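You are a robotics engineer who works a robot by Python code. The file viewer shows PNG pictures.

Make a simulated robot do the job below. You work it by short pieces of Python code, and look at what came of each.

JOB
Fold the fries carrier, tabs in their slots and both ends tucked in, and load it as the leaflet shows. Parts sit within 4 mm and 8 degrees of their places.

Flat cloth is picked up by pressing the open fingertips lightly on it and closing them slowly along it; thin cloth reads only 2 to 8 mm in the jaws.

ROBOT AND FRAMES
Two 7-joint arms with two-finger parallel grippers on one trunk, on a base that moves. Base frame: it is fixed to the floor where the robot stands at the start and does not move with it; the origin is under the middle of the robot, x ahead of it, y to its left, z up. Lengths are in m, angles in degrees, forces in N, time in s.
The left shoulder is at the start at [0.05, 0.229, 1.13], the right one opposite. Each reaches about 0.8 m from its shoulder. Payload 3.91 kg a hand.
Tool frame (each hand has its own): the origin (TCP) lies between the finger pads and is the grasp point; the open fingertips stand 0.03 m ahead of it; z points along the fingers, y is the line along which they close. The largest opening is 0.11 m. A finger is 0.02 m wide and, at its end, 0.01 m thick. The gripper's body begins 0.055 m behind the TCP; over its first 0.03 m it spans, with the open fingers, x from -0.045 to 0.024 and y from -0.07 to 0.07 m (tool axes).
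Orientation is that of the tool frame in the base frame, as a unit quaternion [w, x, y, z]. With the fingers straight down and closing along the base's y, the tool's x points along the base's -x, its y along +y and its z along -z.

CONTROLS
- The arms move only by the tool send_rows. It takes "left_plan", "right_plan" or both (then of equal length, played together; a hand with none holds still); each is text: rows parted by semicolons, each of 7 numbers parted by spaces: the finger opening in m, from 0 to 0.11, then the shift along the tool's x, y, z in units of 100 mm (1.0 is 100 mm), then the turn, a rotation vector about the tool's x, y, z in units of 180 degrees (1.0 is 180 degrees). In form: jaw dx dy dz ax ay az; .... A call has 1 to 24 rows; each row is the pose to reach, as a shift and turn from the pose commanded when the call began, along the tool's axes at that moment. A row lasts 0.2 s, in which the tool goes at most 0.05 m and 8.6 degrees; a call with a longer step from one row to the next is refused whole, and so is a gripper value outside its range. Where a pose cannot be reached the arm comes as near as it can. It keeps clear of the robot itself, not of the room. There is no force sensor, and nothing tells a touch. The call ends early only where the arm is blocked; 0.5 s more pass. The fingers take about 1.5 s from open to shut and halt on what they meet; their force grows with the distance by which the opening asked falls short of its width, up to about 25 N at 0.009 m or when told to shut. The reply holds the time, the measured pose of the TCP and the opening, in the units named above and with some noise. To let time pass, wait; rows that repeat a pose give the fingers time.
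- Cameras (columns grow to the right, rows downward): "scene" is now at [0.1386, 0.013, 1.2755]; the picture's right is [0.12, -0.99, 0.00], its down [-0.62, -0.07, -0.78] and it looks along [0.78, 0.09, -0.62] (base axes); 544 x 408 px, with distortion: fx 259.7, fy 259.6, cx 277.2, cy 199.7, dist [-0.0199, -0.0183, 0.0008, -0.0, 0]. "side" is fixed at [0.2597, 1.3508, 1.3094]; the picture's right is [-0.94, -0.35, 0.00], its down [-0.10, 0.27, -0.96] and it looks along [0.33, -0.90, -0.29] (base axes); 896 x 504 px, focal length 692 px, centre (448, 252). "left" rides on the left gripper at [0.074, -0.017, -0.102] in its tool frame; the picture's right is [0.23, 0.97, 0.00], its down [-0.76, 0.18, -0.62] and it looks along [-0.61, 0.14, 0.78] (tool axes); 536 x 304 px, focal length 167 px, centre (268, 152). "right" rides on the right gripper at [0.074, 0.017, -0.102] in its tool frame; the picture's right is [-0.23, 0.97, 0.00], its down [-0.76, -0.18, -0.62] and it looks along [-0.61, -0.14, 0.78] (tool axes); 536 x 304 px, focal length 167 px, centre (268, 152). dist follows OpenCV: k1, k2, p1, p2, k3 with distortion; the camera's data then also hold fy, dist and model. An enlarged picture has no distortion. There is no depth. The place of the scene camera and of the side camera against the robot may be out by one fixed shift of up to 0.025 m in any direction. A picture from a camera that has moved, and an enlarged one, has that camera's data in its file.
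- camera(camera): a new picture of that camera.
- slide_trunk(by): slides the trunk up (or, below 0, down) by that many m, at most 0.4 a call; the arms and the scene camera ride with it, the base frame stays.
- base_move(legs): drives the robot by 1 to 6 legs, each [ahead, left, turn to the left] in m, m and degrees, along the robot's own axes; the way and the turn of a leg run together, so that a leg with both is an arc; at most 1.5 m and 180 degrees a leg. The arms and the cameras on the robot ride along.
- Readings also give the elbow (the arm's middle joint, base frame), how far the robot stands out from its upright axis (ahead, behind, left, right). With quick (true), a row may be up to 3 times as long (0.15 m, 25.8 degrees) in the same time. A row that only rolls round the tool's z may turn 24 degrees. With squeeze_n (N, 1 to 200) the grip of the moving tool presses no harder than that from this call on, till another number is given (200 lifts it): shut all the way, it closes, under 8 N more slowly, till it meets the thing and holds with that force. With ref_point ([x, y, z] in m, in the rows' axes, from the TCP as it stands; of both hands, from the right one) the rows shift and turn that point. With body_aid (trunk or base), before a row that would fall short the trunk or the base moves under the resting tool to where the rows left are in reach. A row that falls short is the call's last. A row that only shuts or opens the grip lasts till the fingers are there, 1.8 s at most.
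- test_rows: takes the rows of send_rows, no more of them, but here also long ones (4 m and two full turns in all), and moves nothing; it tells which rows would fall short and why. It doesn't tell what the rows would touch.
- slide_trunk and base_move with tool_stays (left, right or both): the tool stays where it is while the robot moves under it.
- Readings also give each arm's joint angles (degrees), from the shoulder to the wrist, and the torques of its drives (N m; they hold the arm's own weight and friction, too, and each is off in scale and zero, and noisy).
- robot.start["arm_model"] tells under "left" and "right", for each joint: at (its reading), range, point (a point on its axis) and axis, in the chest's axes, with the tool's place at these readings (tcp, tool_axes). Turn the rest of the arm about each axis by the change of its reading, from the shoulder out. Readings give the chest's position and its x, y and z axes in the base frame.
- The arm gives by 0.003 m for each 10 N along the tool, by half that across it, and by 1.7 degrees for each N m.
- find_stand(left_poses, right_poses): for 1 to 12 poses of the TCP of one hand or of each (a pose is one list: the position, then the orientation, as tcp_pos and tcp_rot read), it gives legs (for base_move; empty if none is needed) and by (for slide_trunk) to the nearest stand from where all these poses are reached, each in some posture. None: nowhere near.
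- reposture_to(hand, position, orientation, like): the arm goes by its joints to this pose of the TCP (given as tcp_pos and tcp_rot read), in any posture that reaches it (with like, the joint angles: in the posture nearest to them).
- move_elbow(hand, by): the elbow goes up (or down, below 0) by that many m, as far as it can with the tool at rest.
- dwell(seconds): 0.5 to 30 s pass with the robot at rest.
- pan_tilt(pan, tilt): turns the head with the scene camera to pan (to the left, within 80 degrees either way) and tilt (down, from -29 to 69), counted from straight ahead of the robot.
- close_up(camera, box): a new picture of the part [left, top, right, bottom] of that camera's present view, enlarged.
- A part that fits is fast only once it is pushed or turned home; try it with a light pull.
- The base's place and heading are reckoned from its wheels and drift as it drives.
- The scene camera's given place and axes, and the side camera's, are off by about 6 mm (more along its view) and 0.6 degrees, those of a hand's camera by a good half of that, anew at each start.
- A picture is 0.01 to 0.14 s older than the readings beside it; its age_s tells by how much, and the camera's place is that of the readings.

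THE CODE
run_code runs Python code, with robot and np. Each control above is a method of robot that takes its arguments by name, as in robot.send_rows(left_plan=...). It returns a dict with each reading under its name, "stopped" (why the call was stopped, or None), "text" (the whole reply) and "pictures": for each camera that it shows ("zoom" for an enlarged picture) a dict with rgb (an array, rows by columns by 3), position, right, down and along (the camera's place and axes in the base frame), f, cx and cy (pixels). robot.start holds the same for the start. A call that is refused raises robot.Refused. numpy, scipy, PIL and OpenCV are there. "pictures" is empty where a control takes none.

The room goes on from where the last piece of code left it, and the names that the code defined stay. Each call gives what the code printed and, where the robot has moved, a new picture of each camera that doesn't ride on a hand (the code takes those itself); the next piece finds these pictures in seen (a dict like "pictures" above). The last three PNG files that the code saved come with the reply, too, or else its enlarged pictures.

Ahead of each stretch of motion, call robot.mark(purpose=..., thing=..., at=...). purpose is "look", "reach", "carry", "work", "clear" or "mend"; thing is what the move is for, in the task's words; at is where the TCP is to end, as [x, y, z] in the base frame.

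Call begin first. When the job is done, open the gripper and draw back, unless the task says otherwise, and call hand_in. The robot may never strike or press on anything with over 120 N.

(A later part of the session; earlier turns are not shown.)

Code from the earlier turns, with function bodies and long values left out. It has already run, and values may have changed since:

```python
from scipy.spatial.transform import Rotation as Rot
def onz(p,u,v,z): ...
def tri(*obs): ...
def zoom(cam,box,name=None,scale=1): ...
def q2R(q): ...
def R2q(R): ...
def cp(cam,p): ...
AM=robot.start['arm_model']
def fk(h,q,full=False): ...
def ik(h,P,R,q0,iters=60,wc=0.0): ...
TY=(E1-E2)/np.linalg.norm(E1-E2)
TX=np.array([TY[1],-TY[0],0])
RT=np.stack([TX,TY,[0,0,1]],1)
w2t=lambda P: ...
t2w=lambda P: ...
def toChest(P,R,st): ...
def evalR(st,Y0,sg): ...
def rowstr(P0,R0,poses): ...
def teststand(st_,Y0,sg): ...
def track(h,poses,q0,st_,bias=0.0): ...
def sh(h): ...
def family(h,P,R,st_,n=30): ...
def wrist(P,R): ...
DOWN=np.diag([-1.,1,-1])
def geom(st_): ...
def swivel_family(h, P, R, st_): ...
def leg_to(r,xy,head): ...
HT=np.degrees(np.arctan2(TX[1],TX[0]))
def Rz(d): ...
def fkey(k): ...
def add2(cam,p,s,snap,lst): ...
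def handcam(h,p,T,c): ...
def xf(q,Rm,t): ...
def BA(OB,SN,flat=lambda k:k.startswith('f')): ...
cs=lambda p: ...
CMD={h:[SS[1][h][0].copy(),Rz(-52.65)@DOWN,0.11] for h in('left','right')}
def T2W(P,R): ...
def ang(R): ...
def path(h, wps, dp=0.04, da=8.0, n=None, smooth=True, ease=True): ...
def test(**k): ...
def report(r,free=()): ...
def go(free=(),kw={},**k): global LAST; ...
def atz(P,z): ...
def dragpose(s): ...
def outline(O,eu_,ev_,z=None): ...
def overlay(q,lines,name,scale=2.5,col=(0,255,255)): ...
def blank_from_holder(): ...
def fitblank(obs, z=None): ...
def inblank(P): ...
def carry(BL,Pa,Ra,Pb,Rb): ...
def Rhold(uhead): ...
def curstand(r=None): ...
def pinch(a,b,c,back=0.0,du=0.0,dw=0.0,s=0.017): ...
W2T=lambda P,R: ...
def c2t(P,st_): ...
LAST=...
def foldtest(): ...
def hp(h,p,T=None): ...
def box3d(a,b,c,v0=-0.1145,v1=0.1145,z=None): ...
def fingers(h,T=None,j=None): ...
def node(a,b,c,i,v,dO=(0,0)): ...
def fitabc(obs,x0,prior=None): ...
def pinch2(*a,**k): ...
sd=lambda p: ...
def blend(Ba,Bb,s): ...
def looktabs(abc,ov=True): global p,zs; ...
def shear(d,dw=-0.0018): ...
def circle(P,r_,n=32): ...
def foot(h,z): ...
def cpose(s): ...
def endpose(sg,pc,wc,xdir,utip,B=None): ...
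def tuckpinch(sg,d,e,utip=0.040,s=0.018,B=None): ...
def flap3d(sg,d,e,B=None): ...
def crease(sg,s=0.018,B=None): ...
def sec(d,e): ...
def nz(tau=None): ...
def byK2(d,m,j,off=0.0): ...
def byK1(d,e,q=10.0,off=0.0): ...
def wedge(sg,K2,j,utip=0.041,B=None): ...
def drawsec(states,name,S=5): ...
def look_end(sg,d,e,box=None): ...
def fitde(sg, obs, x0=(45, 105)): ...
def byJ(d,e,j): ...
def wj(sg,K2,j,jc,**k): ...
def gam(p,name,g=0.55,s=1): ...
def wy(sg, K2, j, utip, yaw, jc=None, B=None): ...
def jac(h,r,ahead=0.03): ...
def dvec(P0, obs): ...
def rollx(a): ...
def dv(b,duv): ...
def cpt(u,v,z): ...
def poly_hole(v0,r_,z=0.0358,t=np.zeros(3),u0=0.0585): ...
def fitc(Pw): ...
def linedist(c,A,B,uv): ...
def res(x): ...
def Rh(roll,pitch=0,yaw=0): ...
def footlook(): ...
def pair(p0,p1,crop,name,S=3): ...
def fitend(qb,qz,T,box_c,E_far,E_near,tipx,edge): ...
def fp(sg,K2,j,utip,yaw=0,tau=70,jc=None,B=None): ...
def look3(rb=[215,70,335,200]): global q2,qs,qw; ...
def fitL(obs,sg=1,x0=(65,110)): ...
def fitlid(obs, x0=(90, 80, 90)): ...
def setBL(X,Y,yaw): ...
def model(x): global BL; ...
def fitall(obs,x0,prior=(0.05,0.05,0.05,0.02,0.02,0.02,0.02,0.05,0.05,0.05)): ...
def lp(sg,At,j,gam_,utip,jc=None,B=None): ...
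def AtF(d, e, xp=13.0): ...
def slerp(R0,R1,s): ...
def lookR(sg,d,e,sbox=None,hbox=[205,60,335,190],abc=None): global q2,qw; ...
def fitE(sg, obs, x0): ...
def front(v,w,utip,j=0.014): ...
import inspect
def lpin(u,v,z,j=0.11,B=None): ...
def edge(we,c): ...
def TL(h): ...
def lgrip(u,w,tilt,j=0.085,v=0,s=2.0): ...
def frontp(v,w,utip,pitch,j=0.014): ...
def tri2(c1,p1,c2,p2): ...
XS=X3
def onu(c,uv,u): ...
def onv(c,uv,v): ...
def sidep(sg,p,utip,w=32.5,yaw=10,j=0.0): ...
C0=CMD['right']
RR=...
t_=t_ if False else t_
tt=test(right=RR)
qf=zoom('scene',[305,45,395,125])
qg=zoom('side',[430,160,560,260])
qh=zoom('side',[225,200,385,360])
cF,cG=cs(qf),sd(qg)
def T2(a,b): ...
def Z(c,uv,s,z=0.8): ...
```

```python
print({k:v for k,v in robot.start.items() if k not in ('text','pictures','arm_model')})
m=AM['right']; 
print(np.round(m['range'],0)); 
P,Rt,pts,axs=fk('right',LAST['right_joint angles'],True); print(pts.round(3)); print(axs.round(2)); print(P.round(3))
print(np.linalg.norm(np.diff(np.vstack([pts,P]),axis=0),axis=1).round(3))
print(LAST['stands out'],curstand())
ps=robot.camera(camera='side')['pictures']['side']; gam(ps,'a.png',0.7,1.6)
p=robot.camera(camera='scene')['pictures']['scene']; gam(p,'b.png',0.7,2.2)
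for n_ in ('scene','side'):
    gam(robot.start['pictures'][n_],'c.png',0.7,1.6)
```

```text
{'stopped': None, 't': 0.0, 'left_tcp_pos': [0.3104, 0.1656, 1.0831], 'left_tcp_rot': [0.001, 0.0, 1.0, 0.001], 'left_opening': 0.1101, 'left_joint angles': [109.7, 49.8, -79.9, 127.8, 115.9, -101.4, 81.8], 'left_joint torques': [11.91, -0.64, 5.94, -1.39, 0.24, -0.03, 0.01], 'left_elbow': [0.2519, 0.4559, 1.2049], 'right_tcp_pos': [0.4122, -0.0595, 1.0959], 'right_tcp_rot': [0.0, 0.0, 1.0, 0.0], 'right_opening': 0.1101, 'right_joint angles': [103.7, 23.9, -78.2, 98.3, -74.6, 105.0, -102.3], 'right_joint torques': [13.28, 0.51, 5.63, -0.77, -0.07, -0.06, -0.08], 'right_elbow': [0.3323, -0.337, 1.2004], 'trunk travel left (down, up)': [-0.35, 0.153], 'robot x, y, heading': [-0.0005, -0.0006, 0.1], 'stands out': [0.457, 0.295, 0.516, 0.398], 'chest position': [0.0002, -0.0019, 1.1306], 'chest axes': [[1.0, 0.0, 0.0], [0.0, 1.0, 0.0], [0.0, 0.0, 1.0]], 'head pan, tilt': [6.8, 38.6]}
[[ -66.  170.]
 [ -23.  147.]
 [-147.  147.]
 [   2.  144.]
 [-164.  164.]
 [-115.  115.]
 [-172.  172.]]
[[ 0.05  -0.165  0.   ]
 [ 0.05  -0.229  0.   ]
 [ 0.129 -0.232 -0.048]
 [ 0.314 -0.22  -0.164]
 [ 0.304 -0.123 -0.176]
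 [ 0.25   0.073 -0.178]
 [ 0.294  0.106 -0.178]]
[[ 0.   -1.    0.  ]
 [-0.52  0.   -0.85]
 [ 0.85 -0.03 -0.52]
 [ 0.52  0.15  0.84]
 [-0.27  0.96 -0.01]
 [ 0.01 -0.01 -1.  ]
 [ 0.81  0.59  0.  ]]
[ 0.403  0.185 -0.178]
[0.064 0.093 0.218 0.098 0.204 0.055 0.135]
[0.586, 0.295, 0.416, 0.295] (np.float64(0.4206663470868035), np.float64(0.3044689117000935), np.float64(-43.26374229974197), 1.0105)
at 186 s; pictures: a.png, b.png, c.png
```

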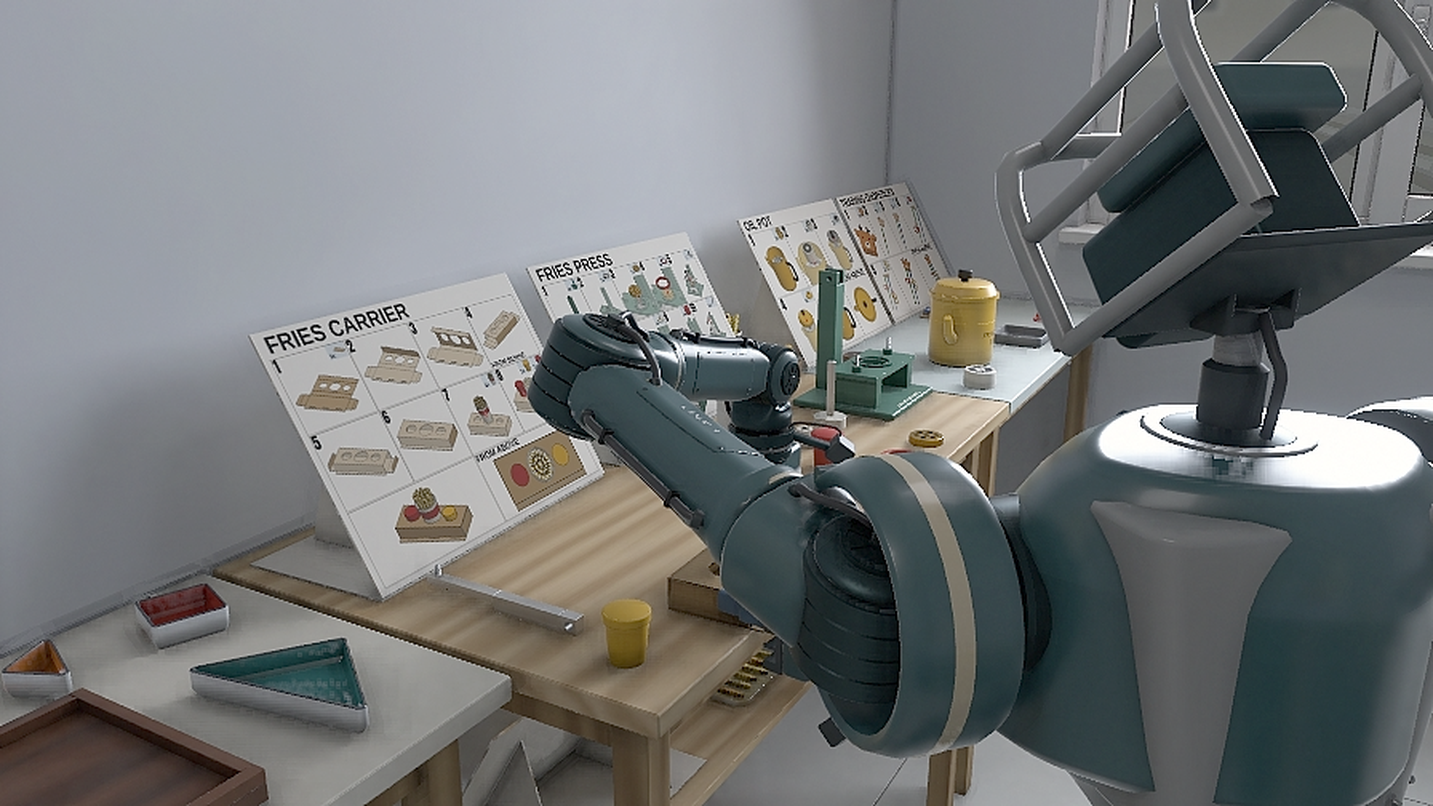

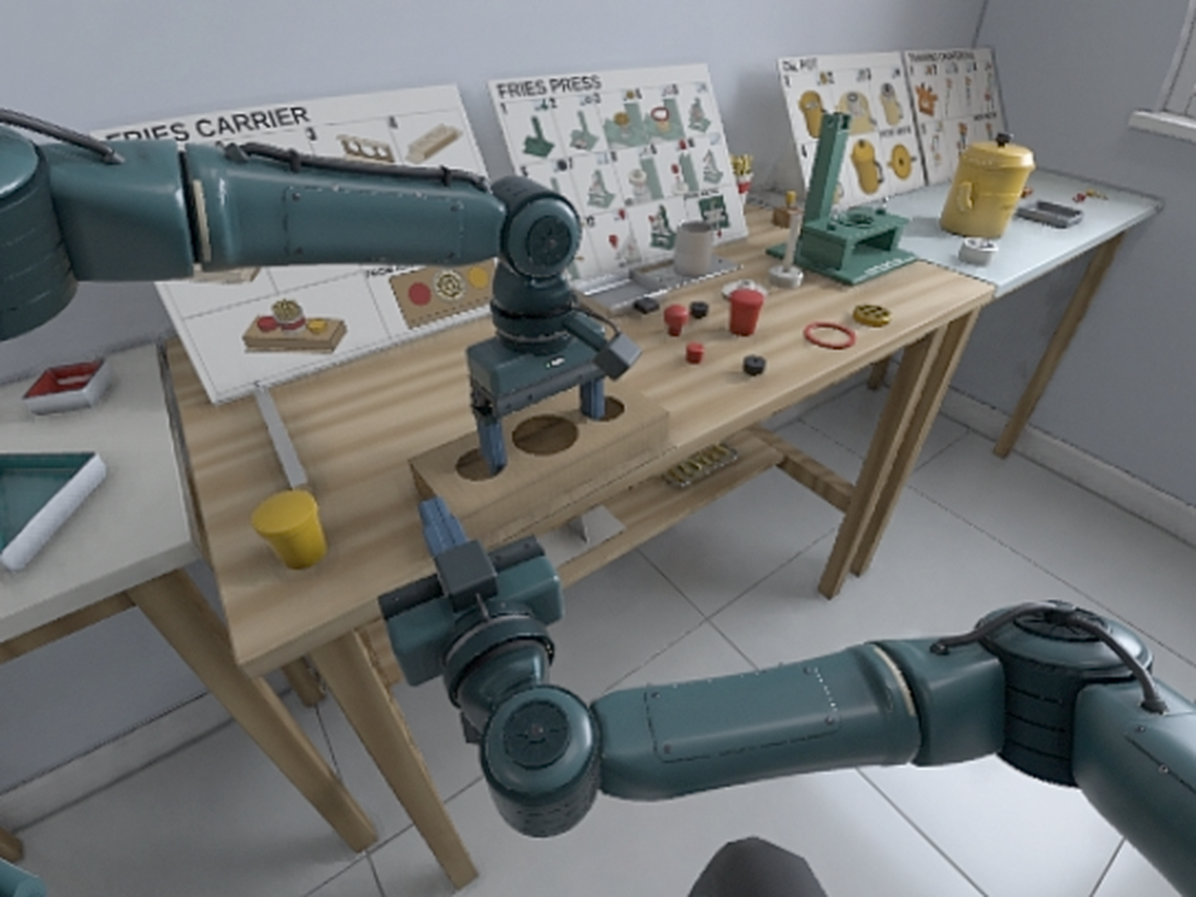

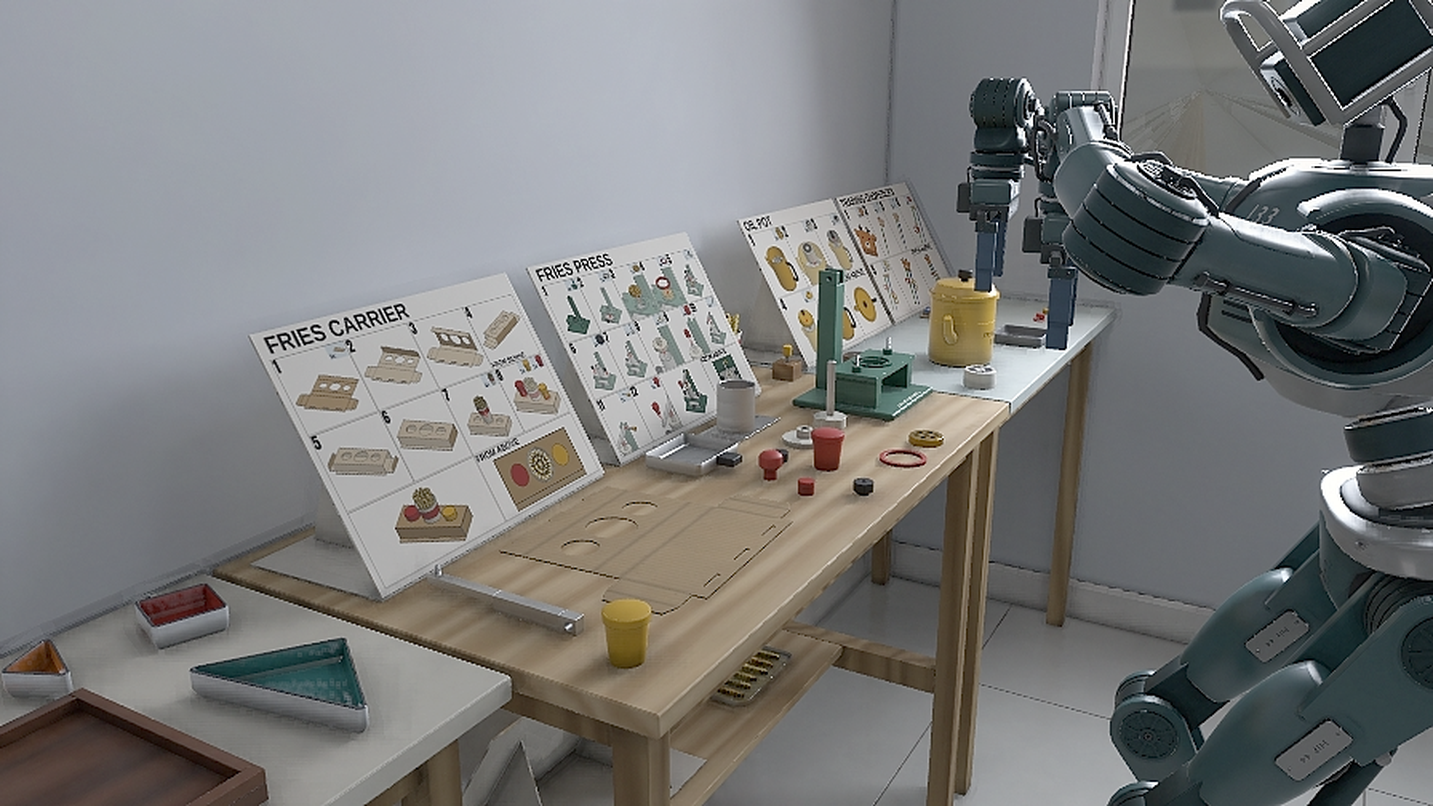

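```python
cP,cQ=cs(p),sd(ps)
def T3(a,b):
    X,e=tri((cP,a[0]/2.2,a[1]/2.2),(cQ,b[0]/1.6,b[1]/1.6)); return w2t(X).round(4),e
print('press TR',T3((709,65),(687,232)))
print('press TL',T3((489,81),(528,267)))
print('oil TL',T3((779,59),(738,220)))
print('oil TR',T3((902,52),(833,198)))
print('pot knob',T3((1003,135),(965,271)))
print('table corner',T3((995,292),(1010,405)))
print('table back L',Z(cQ,(210,570),1.6),Z(cP,(165,337),2.2), 'back R',Z(cP,(760,189),2.2))
for uv in ((829,598),(859,575),(1003,459),(463,888),(362,850)): print('leg',Z(cP,uv,2.2,0.0))
print(Z(cP,(960,433),2.2,0.0),Z(cP,(1180,530),2.2,0.0),Z(cP,(100,790),2.2,0.0))
print(robot.find_stand(left_poses=[list(map(float,t2w([0.491,-0.664,0.872])))+list(map(float,R2q(Rz(30)@Rot.from_rotvec(TY*np.radians(-30)).as_matrix()@Rhold(-90))))]))
```

```text
press TR (array([ 0.5283, -0.6037,  1.0603]), [0.0005, 0.0005])
press TL (array([ 0.5262, -0.1777,  1.0625]), [0.0002, 0.0002])
oil TL (array([ 0.5337, -0.7949,  1.0607]), [0.0007, 0.0007])
oil TR (array([ 0.5335, -1.2249,  1.0619]), [0.0007, 0.0007])
pot knob (array([ 0.1536, -0.9675,  0.9736]), [0.0003, 0.0003])
table corner (array([-0.0122, -0.7183,  0.8053]), [0.0017, 0.0017])
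table back L [0.5751 0.3225 0.8   ] [0.5804 0.3157 0.8   ] back R [ 0.5845 -0.8585  0.8   ]
leg [ 0.0411 -0.6926  0.    ]
leg [ 0.0387 -0.8115  0.    ]
leg [ 0.0335 -1.5777  0.    ]
leg [0.038  0.2756 0.    ]
leg [0.1905 0.3944 0.    ]
[ 0.1862 -1.5961  0.    ] [-0.4346 -1.6893  0.    ] [0.57   0.7845 0.    ]
{'stopped': None, 'text': 'legs: [[0.675, -0.45, 0.0], [0.0, 0.0, -30.0]]\nby: 0.0', 'legs': [[0.675, -0.45, 0.0], [0.0, 0.0, -30.0]], 'by': 0.0, 'pictures': {}}
at 186 s; pictures: scene, side
```

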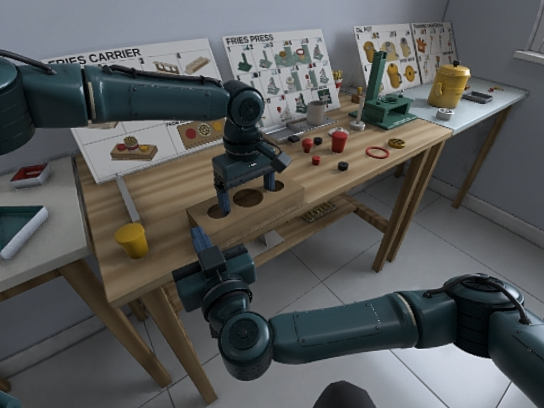

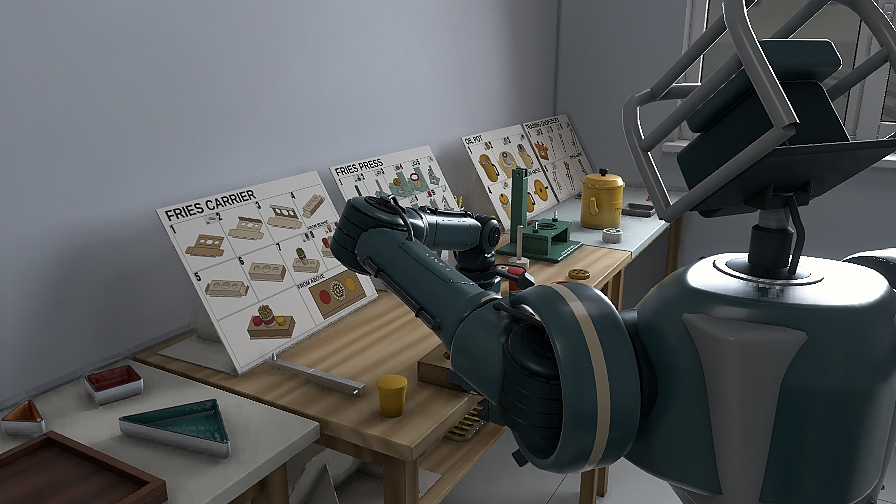

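```python
def boxd(P,c,hs,R=np.eye(3)):
    d=np.abs((P-np.array(c))@R)-np.array(hs); return np.linalg.norm(np.maximum(d,0),axis=1)+np.minimum(d.max(1),0)
Rlf=Rot.from_euler('y',30,degrees=True).as_matrix()
OB={'press':((0.4535+0.002,-0.39,0.931),(0.003,0.212,0.152),Rlf),'oil':((0.456+0.002,-1.005,0.931),(0.003,0.22,0.152),Rlf),
    'col':((0.271,-0.636,0.906),(0.021,0.021,0.108),np.eye(3)),'pin':((0.383,-0.705,0.83),(0.02,0.02,0.031),np.eye(3)),
    'plat':((0.19,-0.635,0.85),(0.06,0.08,0.055),np.eye(3)),'pot':((0.154,-0.968,0.887),(0.08,0.1,0.088),np.eye(3)),'wall':((0.64,-0.5,1.0),(0.05,2,1),np.eye(3)),
    'carl':((0.452,0.08,0.931),(0.003,0.212,0.152),Rlf)}
def handpts(h,j):
    S=[]
    for s in (1,-1):
        for x in (-0.01,0.01):
            for z in np.linspace(-0.075,0.03,8): S.append((x,s*(j/2+(0.0145 if z<0.002 else 0.01)),z,0))
    for x in (-0.024,0,0.024):
        for y in (-0.058,-0.03,0,0.03,0.058):
            for z in (-0.055,-0.07,-0.085,-0.1,-0.112): S.append((x,y,z,0))
    for y in (-0.017,0.017):
        for z in (-0.055,-0.085): S.append((-0.045,y,z,0))
    for z in (-0.12,-0.14,-0.16): S.append((0,0,z,0.042))
    sy=-1 if h=='left' else 1
    S.append((0.074+0.0085,sy*0.019,-0.113,0.023)); S.append((0.055,sy*0.012,-0.12,0.012))
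    return np.array(S)
def clear(h,P,R,j,q=None,st=None,verbose=False):
    S=handpts(h,j); W=P+S[:,:3]@R.T; rad=S[:,3]
    if q is not None:
        _,_,pts,_=fk(h,q,True); Q=Rot.from_euler('z',st[2],degrees=True).as_matrix(); pts=pts@Q.T+np.array([-st[0],st[1],st[3]])
        A=[pts[5]]+[pts[5]+s*(pts[3]-pts[5]) for s in np.linspace(0.1,0.9,9)]+[pts[3]]+[pts[3]+s*(pts[1]-pts[3]) for s in np.linspace(0.1,0.9,6)]
        W=np.vstack([W,A]); rad=np.r_[rad,0.058,[0.048]*9,0.075,[0.06]*6]
    out={k:float((boxd(W,*v)-rad).min()) for k,v in OB.items()}
    return out
def Rg(pitch,yaw): return Rot.from_euler('z',yaw,degrees=True).as_matrix()@Rot.from_euler('y',-(90-pitch),degrees=True).as_matrix()@DOWN
FR=np.array([0.491,-0.664,0.874])
for pitch in (40,50,60,70):
    for yaw in (0,15,30,45):
        c_=clear('left',FR,Rg(pitch,yaw),0.092); print(pitch,yaw,{k:round(v*1000) for k,v in c_.items() if v<0.06})
q0=LAST['left_joint angles']
for pitch,yaw in ((50,20),(55,25),(60,25),(60,30),(65,30)):
  for D in (0.33,0.35):
    best=[]
    for psi in (-60,-70,-80):
      for Yb in (-0.65,-0.75,-0.85):
        for h_ in (1.1,1.16,1.22):
            st=(D,Yb,psi,h_); P,R=toChest(FR,Rg(pitch,yaw),st); q,ep,er=ik('left',P,R,[70,100,-60,40,100,-60,60])
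            if ep<0.001 and er<0.5:
                c_=clear('left',FR,Rg(pitch,yaw),0.092,q,st); best.append((round(q[3]),st,q.round(0).tolist(),round(c_['col']*1000)))
    best.sort(key=lambda x:-x[0]); print(pitch,yaw,D,len(best)); [print('   ',b) for b in best[:3]]
```

```text
40 0 {'press': 2, 'col': 35, 'pin': 2}
40 15 {'press': 11, 'oil': 46, 'col': 47, 'pin': 0, 'wall': 56}
40 30 {'press': 18, 'oil': 26, 'pin': 11, 'wall': 46}
40 45 {'press': 24, 'oil': -3, 'pin': 33, 'wall': 39}
50 0 {'press': 2, 'col': 45, 'pin': 24}
50 15 {'press': 10, 'oil': 48, 'pin': 24, 'wall': 58}
50 30 {'press': 17, 'oil': 30, 'pin': 29, 'wall': 48}
50 45 {'press': 23, 'oil': 7, 'pin': 44, 'wall': 40}
60 0 {'press': 2, 'col': 53, 'pin': 47}
60 15 {'press': 9, 'oil': 50, 'pin': 47}
60 30 {'press': 15, 'oil': 36, 'pin': 49, 'wall': 51}
60 45 {'press': 21, 'oil': 16, 'pin': 58, 'wall': 43}
70 0 {'press': 2}
70 15 {'press': 7, 'oil': 52}
70 30 {'press': 11, 'oil': 41, 'wall': 54}
70 45 {'press': 18, 'oil': 23, 'wall': 46}
50 20 0.33 27
    (84, (0.33, -0.75, -70, 1.1), [47.0, 111.0, -82.0, 84.0, 62.0, -48.0, 88.0], 5)
    (84, (0.33, -0.65, -80, 1.1), [45.0, 113.0, -84.0, 84.0, 64.0, -50.0, 95.0], 10)
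    (83, (0.33, -0.75, -80, 1.1), [49.0, 122.0, -98.0, 83.0, 68.0, -37.0, 89.0], 15)
50 20 0.35 27
    (78, (0.35, -0.75, -70, 1.1), [48.0, 108.0, -82.0, 78.0, 64.0, -47.0, 83.0], 1)
    (78, (0.35, -0.65, -80, 1.1), [46.0, 110.0, -84.0, 78.0, 66.0, -49.0, 90.0], 5)
    (77, (0.35, -0.75, -80, 1.1), [51.0, 119.0, -98.0, 77.0, 72.0, -37.0, 84.0], 11)
55 25 0.33 27
    (79, (0.33, -0.75, -70, 1.1), [48.0, 109.0, -80.0, 79.0, 70.0, -53.0, 84.0], 15)
    (79, (0.33, -0.65, -80, 1.1), [47.0, 111.0, -82.0, 79.0, 72.0, -54.0, 90.0], 20)
    (79, (0.33, -0.75, -80, 1.1), [51.0, 120.0, -96.0, 79.0, 78.0, -43.0, 82.0], 24)
55 25 0.35 27
    (73, (0.35, -0.75, -70, 1.1), [50.0, 106.0, -80.0, 73.0, 72.0, -53.0, 79.0], 11)
    (73, (0.35, -0.65, -80, 1.1), [48.0, 108.0, -82.0, 73.0, 74.0, -54.0, 85.0], 15)
    (73, (0.35, -0.75, -80, 1.1), [53.0, 117.0, -96.0, 73.0, 81.0, -43.0, 77.0], 21)
60 25 0.33 27
    (76, (0.33, -0.75, -70, 1.1), [51.0, 108.0, -80.0, 76.0, 77.0, -55.0, 76.0], 23)
    (76, (0.33, -0.65, -80, 1.1), [50.0, 111.0, -83.0, 76.0, 79.0, -56.0, 82.0], 29)
    (75, (0.33, -0.75, -80, 1.1), [55.0, 120.0, -96.0, 75.0, 86.0, -46.0, 72.0], 30)
60 25 0.35 27
    (69, (0.35, -0.75, -70, 1.1), [52.0, 105.0, -80.0, 69.0, 79.0, -56.0, 71.0], 18)
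    (69, (0.35, -0.65, -80, 1.1), [51.0, 108.0, -83.0, 69.0, 81.0, -56.0, 78.0], 23)
    (68, (0.35, -0.75, -80, 1.1), [57.0, 116.0, -96.0, 68.0, 88.0, -47.0, 67.0], 26)
60 30 0.33 27
    (74, (0.33, -0.75, -70, 1.1), [50.0, 107.0, -79.0, 74.0, 77.0, -58.0, 80.0], 23)
    (74, (0.33, -0.65, -80, 1.1), [49.0, 110.0, -82.0, 74.0, 79.0, -59.0, 87.0], 30)
    (74, (0.33, -0.75, -80, 1.1), [54.0, 119.0, -95.0, 74.0, 86.0, -49.0, 77.0], 34)
60 30 0.35 27
    (67, (0.35, -0.75, -70, 1.1), [51.0, 103.0, -78.0, 67.0, 77.0, -59.0, 75.0], 17)
    (67, (0.35, -0.65, -80, 1.1), [50.0, 106.0, -81.0, 67.0, 80.0, -59.0, 82.0], 23)
    (67, (0.35, -0.75, -80, 1.1), [56.0, 115.0, -95.0, 67.0, 88.0, -50.0, 72.0], 29)
65 30 0.33 27
    (70, (0.33, -0.75, -70, 1.1), [53.0, 106.0, -79.0, 70.0, 83.0, -61.0, 73.0], 28)
    (70, (0.33, -0.65, -80, 1.1), [52.0, 109.0, -82.0, 70.0, 85.0, -61.0, 80.0], 35)
    (70, (0.33, -0.75, -80, 1.1), [58.0, 118.0, -95.0, 70.0, 92.0, -53.0, 69.0], 37)
65 30 0.35 27
    (63, (0.35, -0.75, -70, 1.1), [54.0, 102.0, -78.0, 63.0, 83.0, -61.0, 68.0], 22)
    (63, (0.35, -0.65, -80, 1.1), [53.0, 105.0, -82.0, 63.0, 86.0, -62.0, 75.0], 28)
    (62, (0.35, -0.75, -80, 1.1), [59.0, 114.0, -95.0, 62.0, 94.0, -54.0, 64.0], 31)
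at 186 s; pictures: none, as the robot has not moved
```

```python
Pl,Rl=CMD['left'][0].copy(),CMD['left'][1].copy()
yaw_now=XS[2]
Rl2=Rz(-yaw_now)@Rl; Pl2=Pl+0.050*TX
LL=[(0.0,Pl,Rl)]*2+[(0.0,Pl+[0,0,0.003],Rl),(0.0,Pl+[0,0,0.006]+0.008*TX,slerp(Rl,Rl2,0.15)),(0.0,Pl+[0,0,0.007]+0.026*TX,slerp(Rl,Rl2,0.5)),(0.0,Pl+[0,0,0.006]+0.044*TX,slerp(Rl,Rl2,0.9)),(0.0,Pl2+[0,0,0.003],Rl2),(0.0,Pl2,Rl2)]
Rpark=RT@Rot.from_euler('z',-12,degrees=True).as_matrix()@RT.T@Rh(90) if False else Rz(-12-XS[2])@front(0,0,0)[2]
RR=[sidep(1,-5,36),sidep(1,-11,20)]
C0=CMD['right']; CMD['right']=[RR[-1][1],RR[-1][2],0.0]
RR+=path('right',[sidep(1,-6,-18,w=36),(0.0,t2w([-0.19,-0.03,0.87]),Rpark)],dp=0.045,ease=False); CMD['right']=C0
print(len(LL),len(RR))
n=max(len(LL),len(RR)); LL+=[LL[-1]]*(n-len(LL)); RR+=[RR[-1]]*(n-len(RR))
print(test(left=LL,right=RR))
for D,psi in ((0.38,-65),(0.37,-70),(0.38,-75)):
  for Yb in (-0.65,-0.72,-0.8):
    for h_ in (1.16,1.22):
        st=(D,Yb,psi,h_); R_=Rg(60,32); P,R=toChest(FR,R_,st); q,ep,er=ik('left',P,R,[60,105,-80,55,80,-60,70])
        print(st,q.round(0),round(ep,4),round(clear('left',FR,R_,0.092,q,st)['col']*1000))
```

```text
8 9
every row is in reach
(0.38, -0.65, -65, 1.16) [ 61.  71. -73.  40.  62. -66.  75.] 0.0002 7
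(0.38, -0.65, -65, 1.22) [ 58.  64. -80.  28.  69. -57.  73.] 0.0001 20
(0.38, -0.72, -65, 1.16) [ 58.  81. -78.  46.  70. -60.  73.] 0.0002 14
(0.38, -0.72, -65, 1.22) [ 55.  74. -86.  36.  78. -51.  72.] 0.0001 29
(0.38, -0.8, -65, 1.16) [ 57.  88. -87.  47.  82. -52.  66.] 0.0 25
(0.38, -0.8, -65, 1.22) [ 52.  80. -95.  37.  92. -43.  65.] 0.0 40
(0.37, -0.65, -70, 1.16) [ 57.  82. -78.  50.  69. -63.  80.] 0.0001 17
(0.37, -0.65, -70, 1.22) [ 55.  76. -86.  41.  75. -54.  80.] 0.0 31
(0.37, -0.72, -70, 1.16) [ 56.  91. -86.  54.  77. -55.  77.] 0.0 25
(0.37, -0.72, -70, 1.22) [ 53.  84. -95.  46.  84. -46.  78.] 0.0001 39
(0.37, -0.8, -70, 1.16) [ 57.  97. -97.  53.  87. -47.  69.] 0.0 35
(0.37, -0.8, -70, 1.22) [  54.   89. -108.   44.  100.  -37.   68.] 0.0001 49
(0.38, -0.65, -75, 1.16) [ 56.  88. -85.  48.  78. -58.  78.] 0.0 21
(0.38, -0.65, -75, 1.22) [ 52.  80. -93.  38.  87. -49.  77.] 0.0 35
(0.38, -0.72, -75, 1.16) [ 57.  95. -95.  50.  86. -50.  73.] 0.0 30
(0.38, -0.72, -75, 1.22) [  52.   86. -105.   41.   99.  -41.   72.] 0.0001 44
(0.38, -0.8, -75, 1.16) [  60.  100. -108.   48.   99.  -43.   63.] 0.0 40
(0.38, -0.8, -75, 1.22) [  54.   89. -124.   38.  124.  -32.   56.] 0.0002 54
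at 186 s; pictures: scene, side
```

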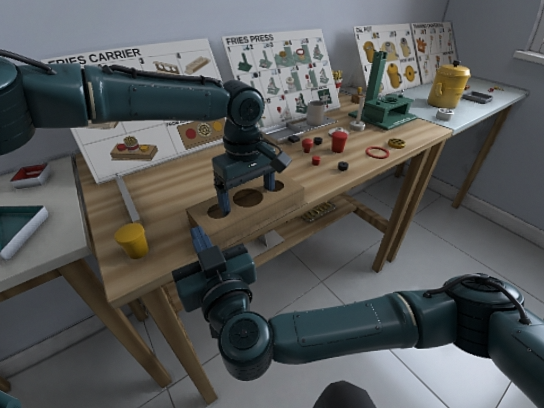

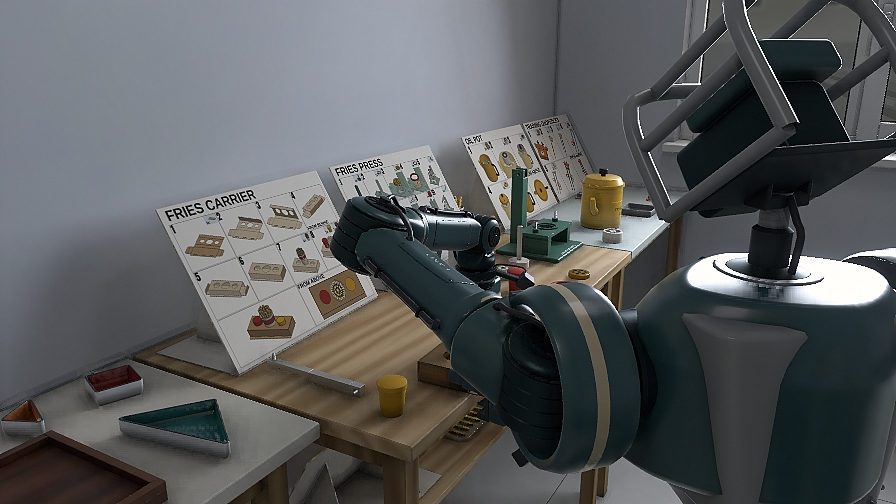

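```python
robot.mark(purpose='carry',thing='fries carrier: set it fully on the table',at=[float(x) for x in Pl2])
r=go(left=LL,right=RR)
robot.mark(purpose='clear',thing='fries carrier',at=[float(x) for x in Pl2+[0,0,0.1]])
LL=[(0.105,Pl2,Rl2),(0.105,Pl2+[0,0,0.012],Rl2),(0.105,Pl2+[0,0,0.04],Rl2),(0.1,Pl2+[0,0,0.08],Rl2),(0.095,Pl2+[0,0,0.11],Rl2)]
r=go(left=LL)
qw=zoom('scene',[165,135,315,247]); gam(qw,'b.png',0.7,2)
qs=zoom('side',[380,315,480,390]); gam(qs,'c.png',0.5,1.3)
ql=zoom('left',[140,10,400,160]); gam(ql,'a.png',0.8,2.5)
```

```text
left at [0.1066 0.0373 0.8363] err mm [1.8 0.8 0.4] deg [-0.07 -0.18  0.26] open 0.0928 q [105.2, 25.2, -113.9, 71.3, 108.4, -78.5, 84.9] tq [19.05, -0.39, 5.83, -1.0, 0.09, -0.26, 0.03]
right at [-0.1876 -0.03    0.8695] err mm [ 2.4 -0.  -0.5] deg [-0.08  0.16  0.17] open 0.0 q [65.1, 56.4, -102.9, 141.6, 139.2, 58.7, -79.6] tq [7.47, 1.83, 4.48, 3.9, -1.01, 0.18, -0.07]
t 187.8 chest [0.1647, 0.6615, 1.0116] stopped None ["left joints allow a turn about the tool's z of: [250.0, -90.0]", "right joints allow a turn about the tool's z of: [300.0, -120.0]"]
left at [0.1051 0.0383 0.9457] err mm [ 0.3  1.7 -0.2] deg [-0.08 -0.07 -0.32] open 0.0949 q [114.1, 24.0, -109.4, 66.1, 113.1, -90.8, 81.5] tq [18.76, -0.51, 6.4, -1.61, 0.23, 0.01, 0.02]
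right at [-0.1865 -0.0297  0.8698] err mm [ 3.5  0.3 -0.2] deg [ 0.    0.08 -0.09] open 0.0 q [65.1, 56.3, -102.9, 141.5, 139.3, 58.8, -79.6] tq [8.28, 2.13, 4.34, 4.33, -0.96, 0.12, -0.09]
t 189.6 chest [0.1647, 0.6613, 1.0115] stopped None ["left joints allow a turn about the tool's z of: [250.0, -100.0]"]
at 190 s; pictures: scene, side, b.png, c.png, a.png
```

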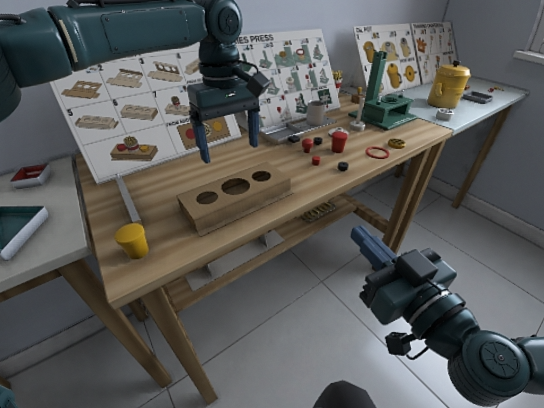

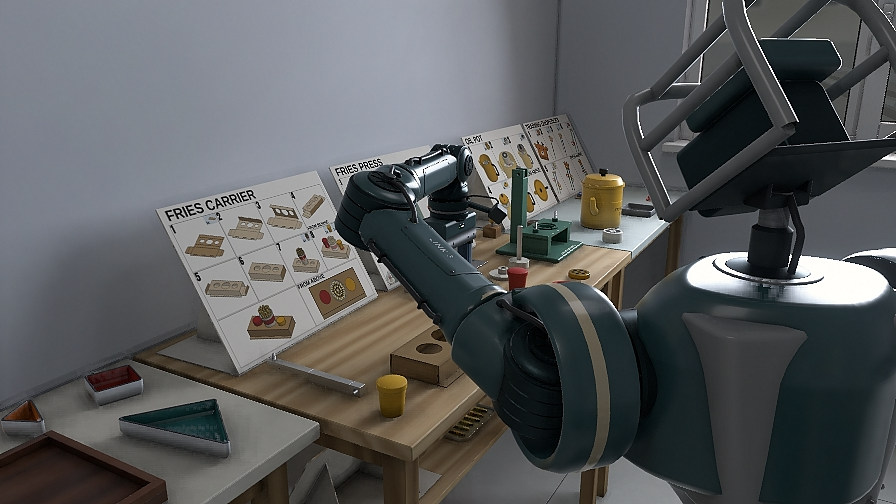

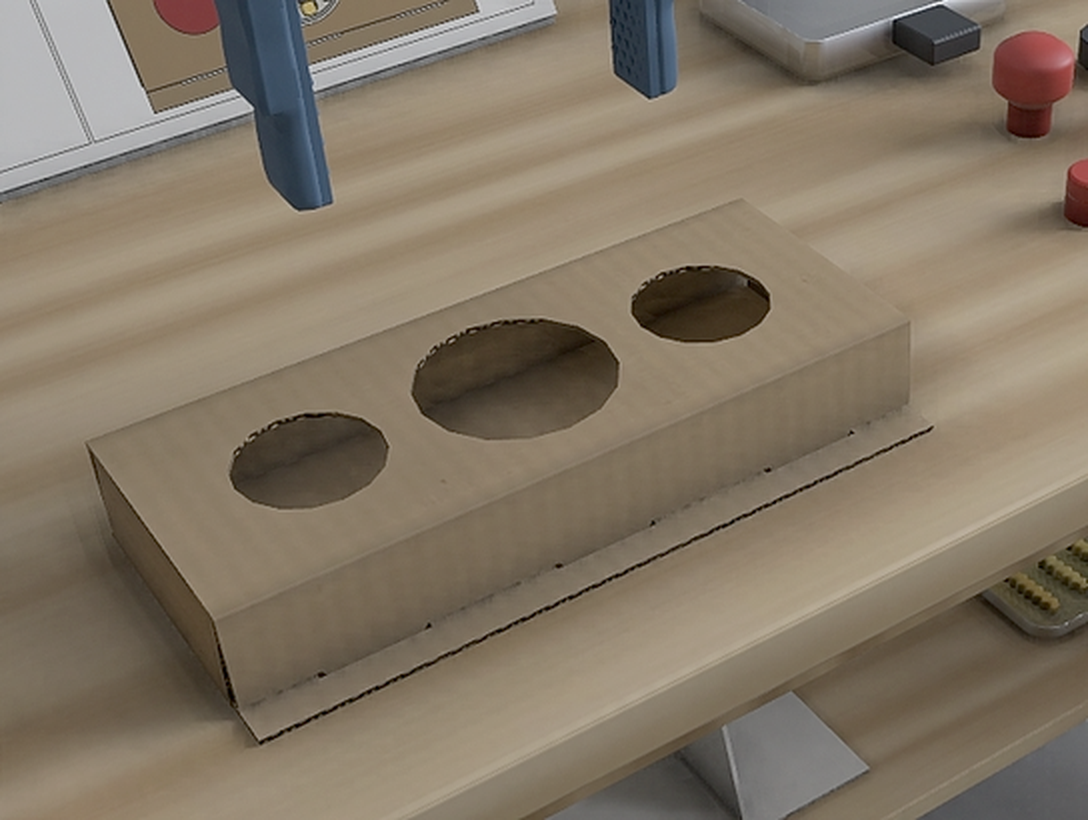

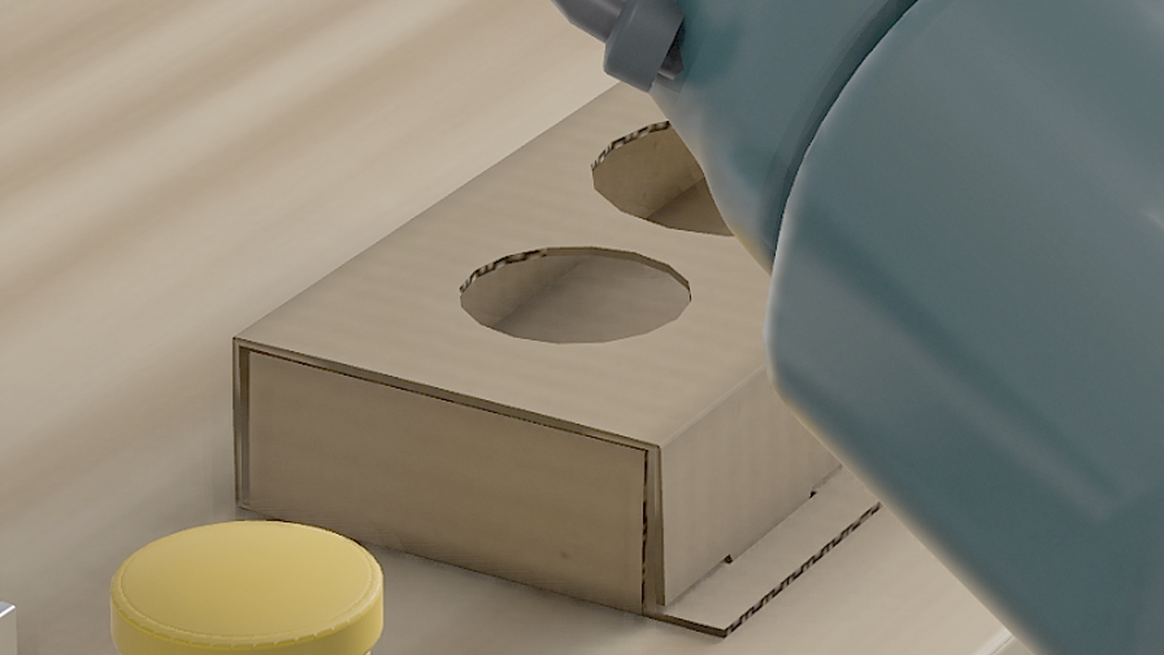

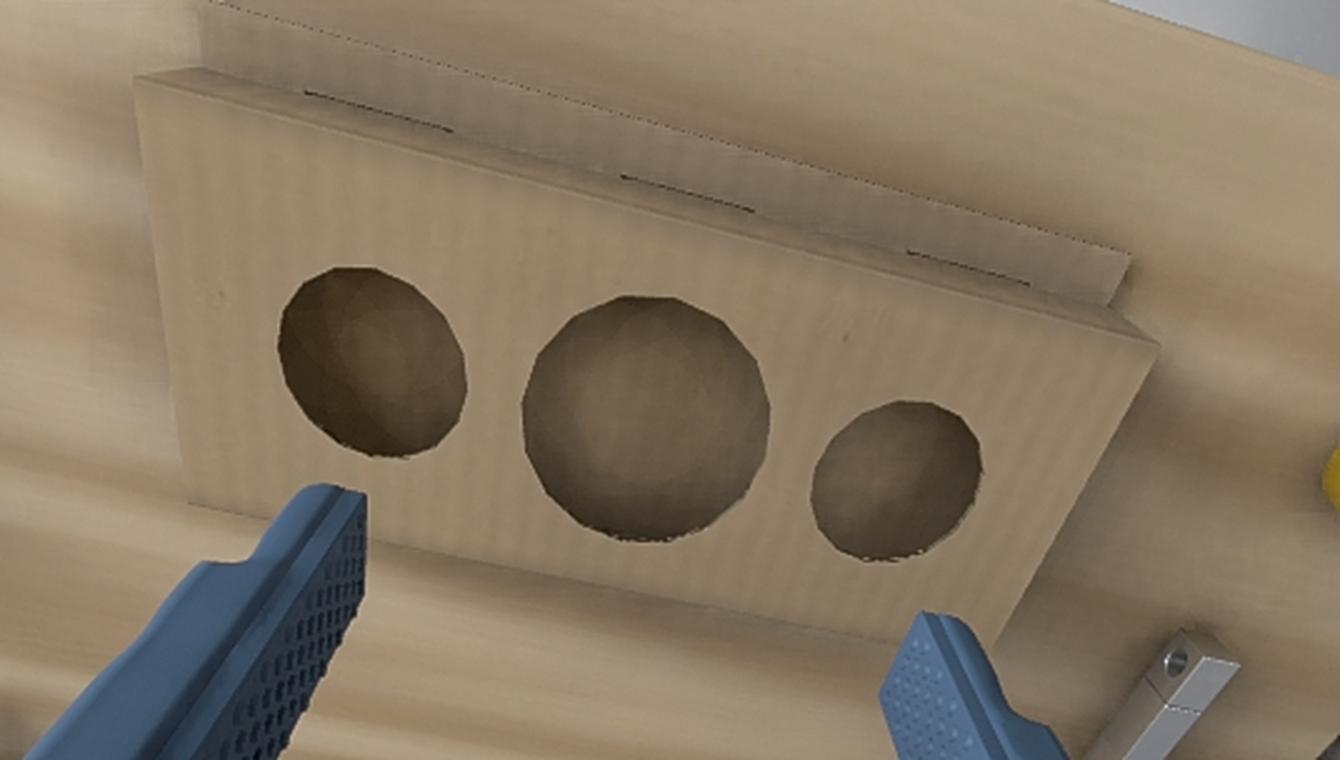

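```python
obs=[(cs(qw),2,1.0,[('bL',0,(259,742)),('bR',0,(933,427)),('bL',2,(86,443)),('bL',3,(216,620)),('bR',3,(910,322)),('bR',2,(742,199))]),
     (sd(qs),1.3,0.5,[('bL',1,(240,508)),('bL',2,(236,341)),('bL',3,(658,447)),('bL',0,(724,632)),('L',0,(642,612)),('L',1,(645,450))]),
     (hp('left',ql),2.5,0.5,[('bL',3,(1158,344)),('bR',3,(135,77)),('bL',0,(1131,255)),('bR',2,(190,504))])]
X4=fitall(obs,[44.5,35,0,91,89,91,89,90,90,90]); XS=X4; BL=setBL(X4[0]/1000,X4[1]/1000,X4[2])
qs4=zoom('side',[425,372,455,392]); gam(qs4,'c.png',0.5,1.6)
qa=zoom('scene',[244,164,280,191]); gam(qa,'a.png',0.45,2)
qs5=zoom('side',[395,348,445,388]); gam(qs5,'b.png',0.5,1.6)
```

```text
XYyaw [44.98 35.89  0.38] L [91.4 89. ] R [91. 89.] abc [90.  89.8 90.7]
res [ 0.5 -0.2  0.1 -0.7 -0.2 -0.2 -0.7  0.5  0.2 -0.8 -0.1 -0.3 -1.1 -2.2 -0.2 -1.2  0.3  0.9 -0.5  0.1  1.1 -0.2  0.6  0.9  2.   0.6 -0.5 -0.1  1.5
  0.2 -0.7 -0.3]
at 190 s; pictures: c.png, a.png, b.png
```

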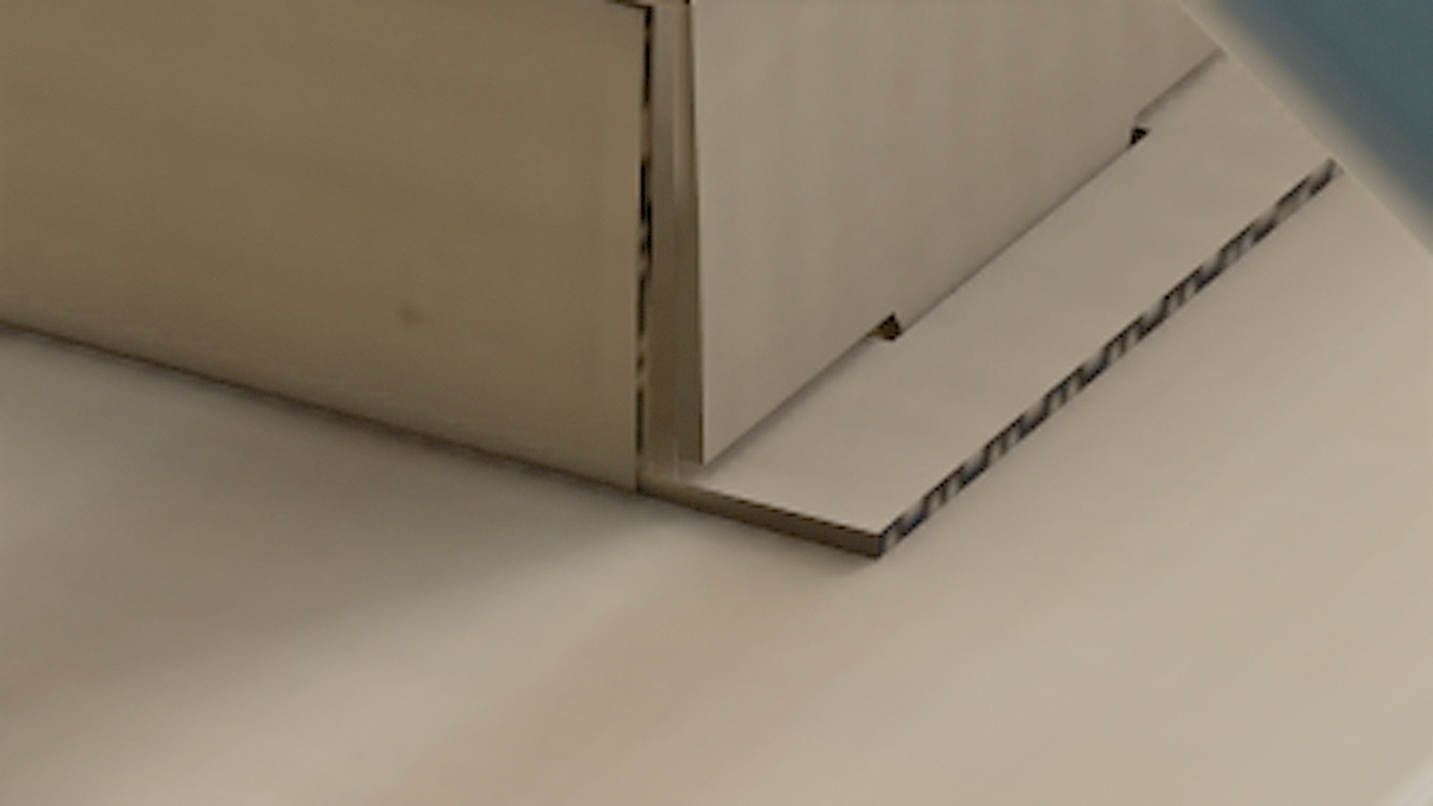

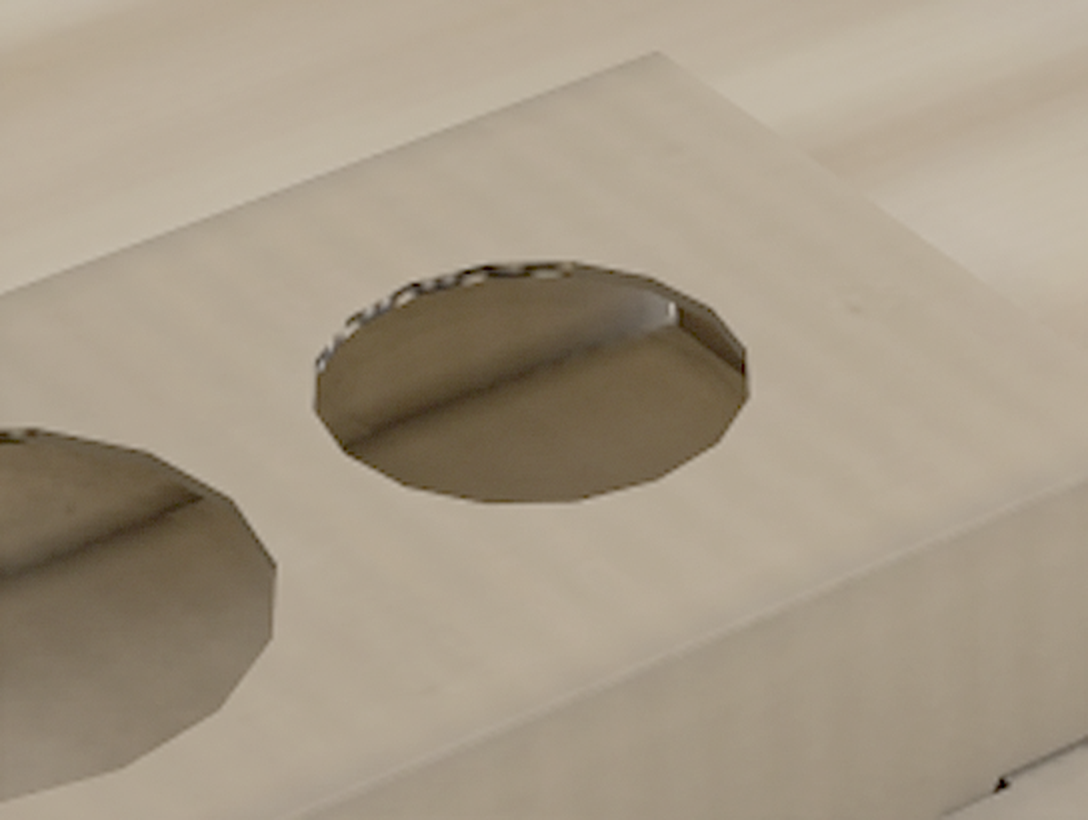

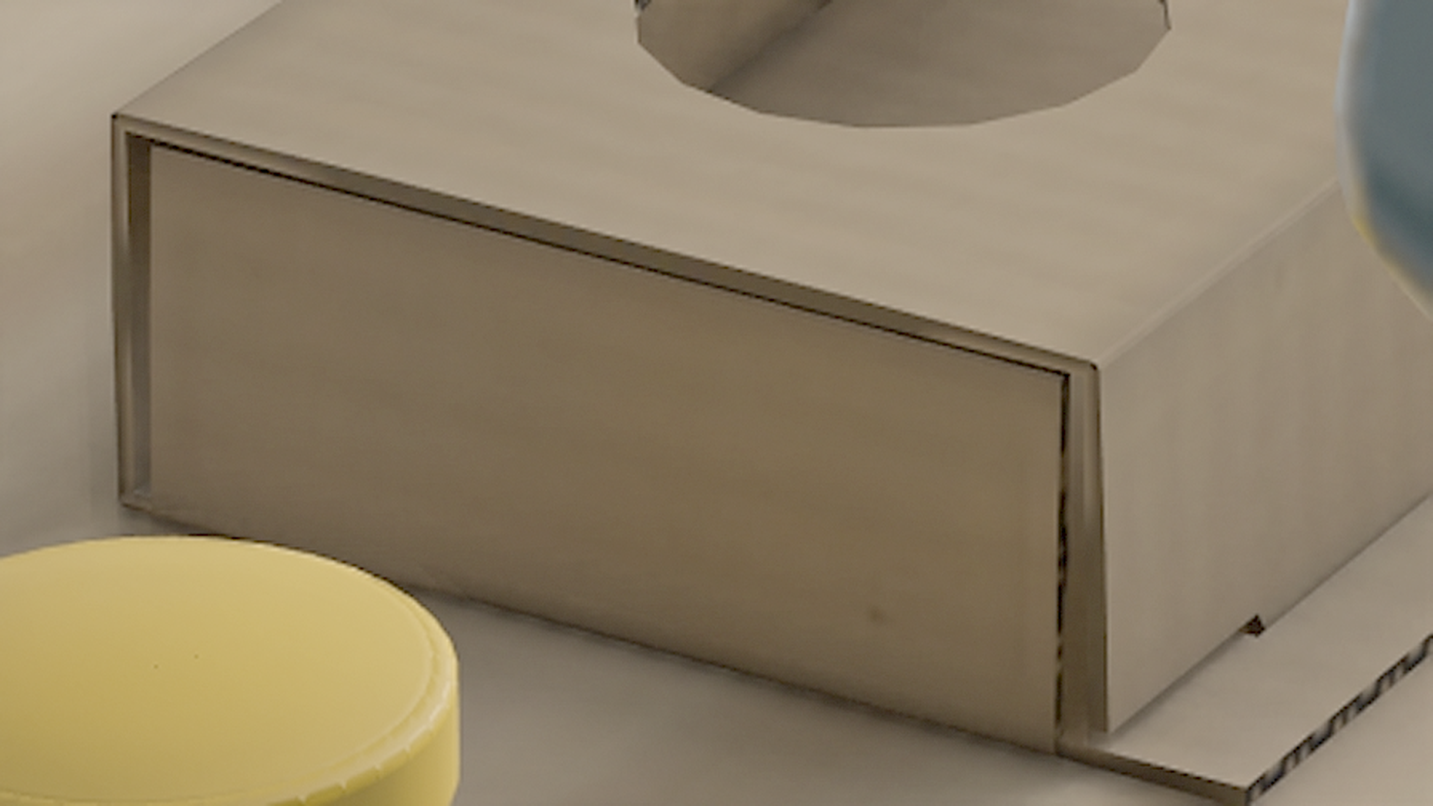

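```python
def sync(r):
    global LAST
    LAST=r
    for h in ('left','right'): CMD[h]=[np.array(r[h+'_tcp_pos']),q2R(r[h+'_tcp_rot']),CMD[h][2]]
REF=dict(BL=BL,XS=XS.copy(),scene=cs(robot.camera(camera='scene')['pictures']['scene']),side=sd(robot.camera(camera='side')['pictures']['side']))
robot.mark(purpose='reach',thing='fries cup',at=[float(x) for x in t2w(FR)])
r=robot.slide_trunk(by=0.19); sync(r); print(r['stopped'],curstand())
w1=t2w([-0.41,0.06,0]); w2=t2w([-0.365,-0.80,0])
l1=leg_to(r,w1[:2],HT-70); l2=leg_to({'robot x, y, heading':[w1[0],w1[1],HT-70]},w2[:2],HT-70); print(l1,l2)
r=robot.base_move(legs=[l1,l2]); sync(r); print(r['stopped'],curstand(),r['stands out']); print(r['text'][:300])
print(w2t(CMD['left'][0]),w2t(CMD['right'][0]))
pl=robot.camera(camera='left')['pictures']['left']; gam(pl,'a.png',0.8,2.5)
```

```text
None (np.float64(0.4206663470868035), np.float64(0.3044689117000935), np.float64(-43.26374229974197), 1.2001)
[0.212, -0.1267, -26.74] [0.8235, -0.2519, 0.0]
None (np.float64(0.34901856935472236), np.float64(-0.7737745515057143), np.float64(-68.96374229974197), 1.2) [0.621, 0.295, 0.408, 0.539]
t: 198.6
left_tcp_pos: [0.3359, -0.9358, 1.1361]
left_tcp_rot: [0.004, 0.302, 0.953, -0.002]
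left_opening: 0.0949
left_joint angles: [115.1, 23.4, -111.3, 65.8, 114.7, -90.1, 81.0]
left_joint torques: [19.6, -0.24, 6.99, -1.67, 0.19, 0.07, 0.06]
left_elbow: [0.4511, -0.6547, 1.3196]
right_tcp_pos: [
[ 0.01   -1.2431  1.1361] [-0.2822 -1.1779  1.0596]
at 199 s; pictures: scene, side, a.png
```

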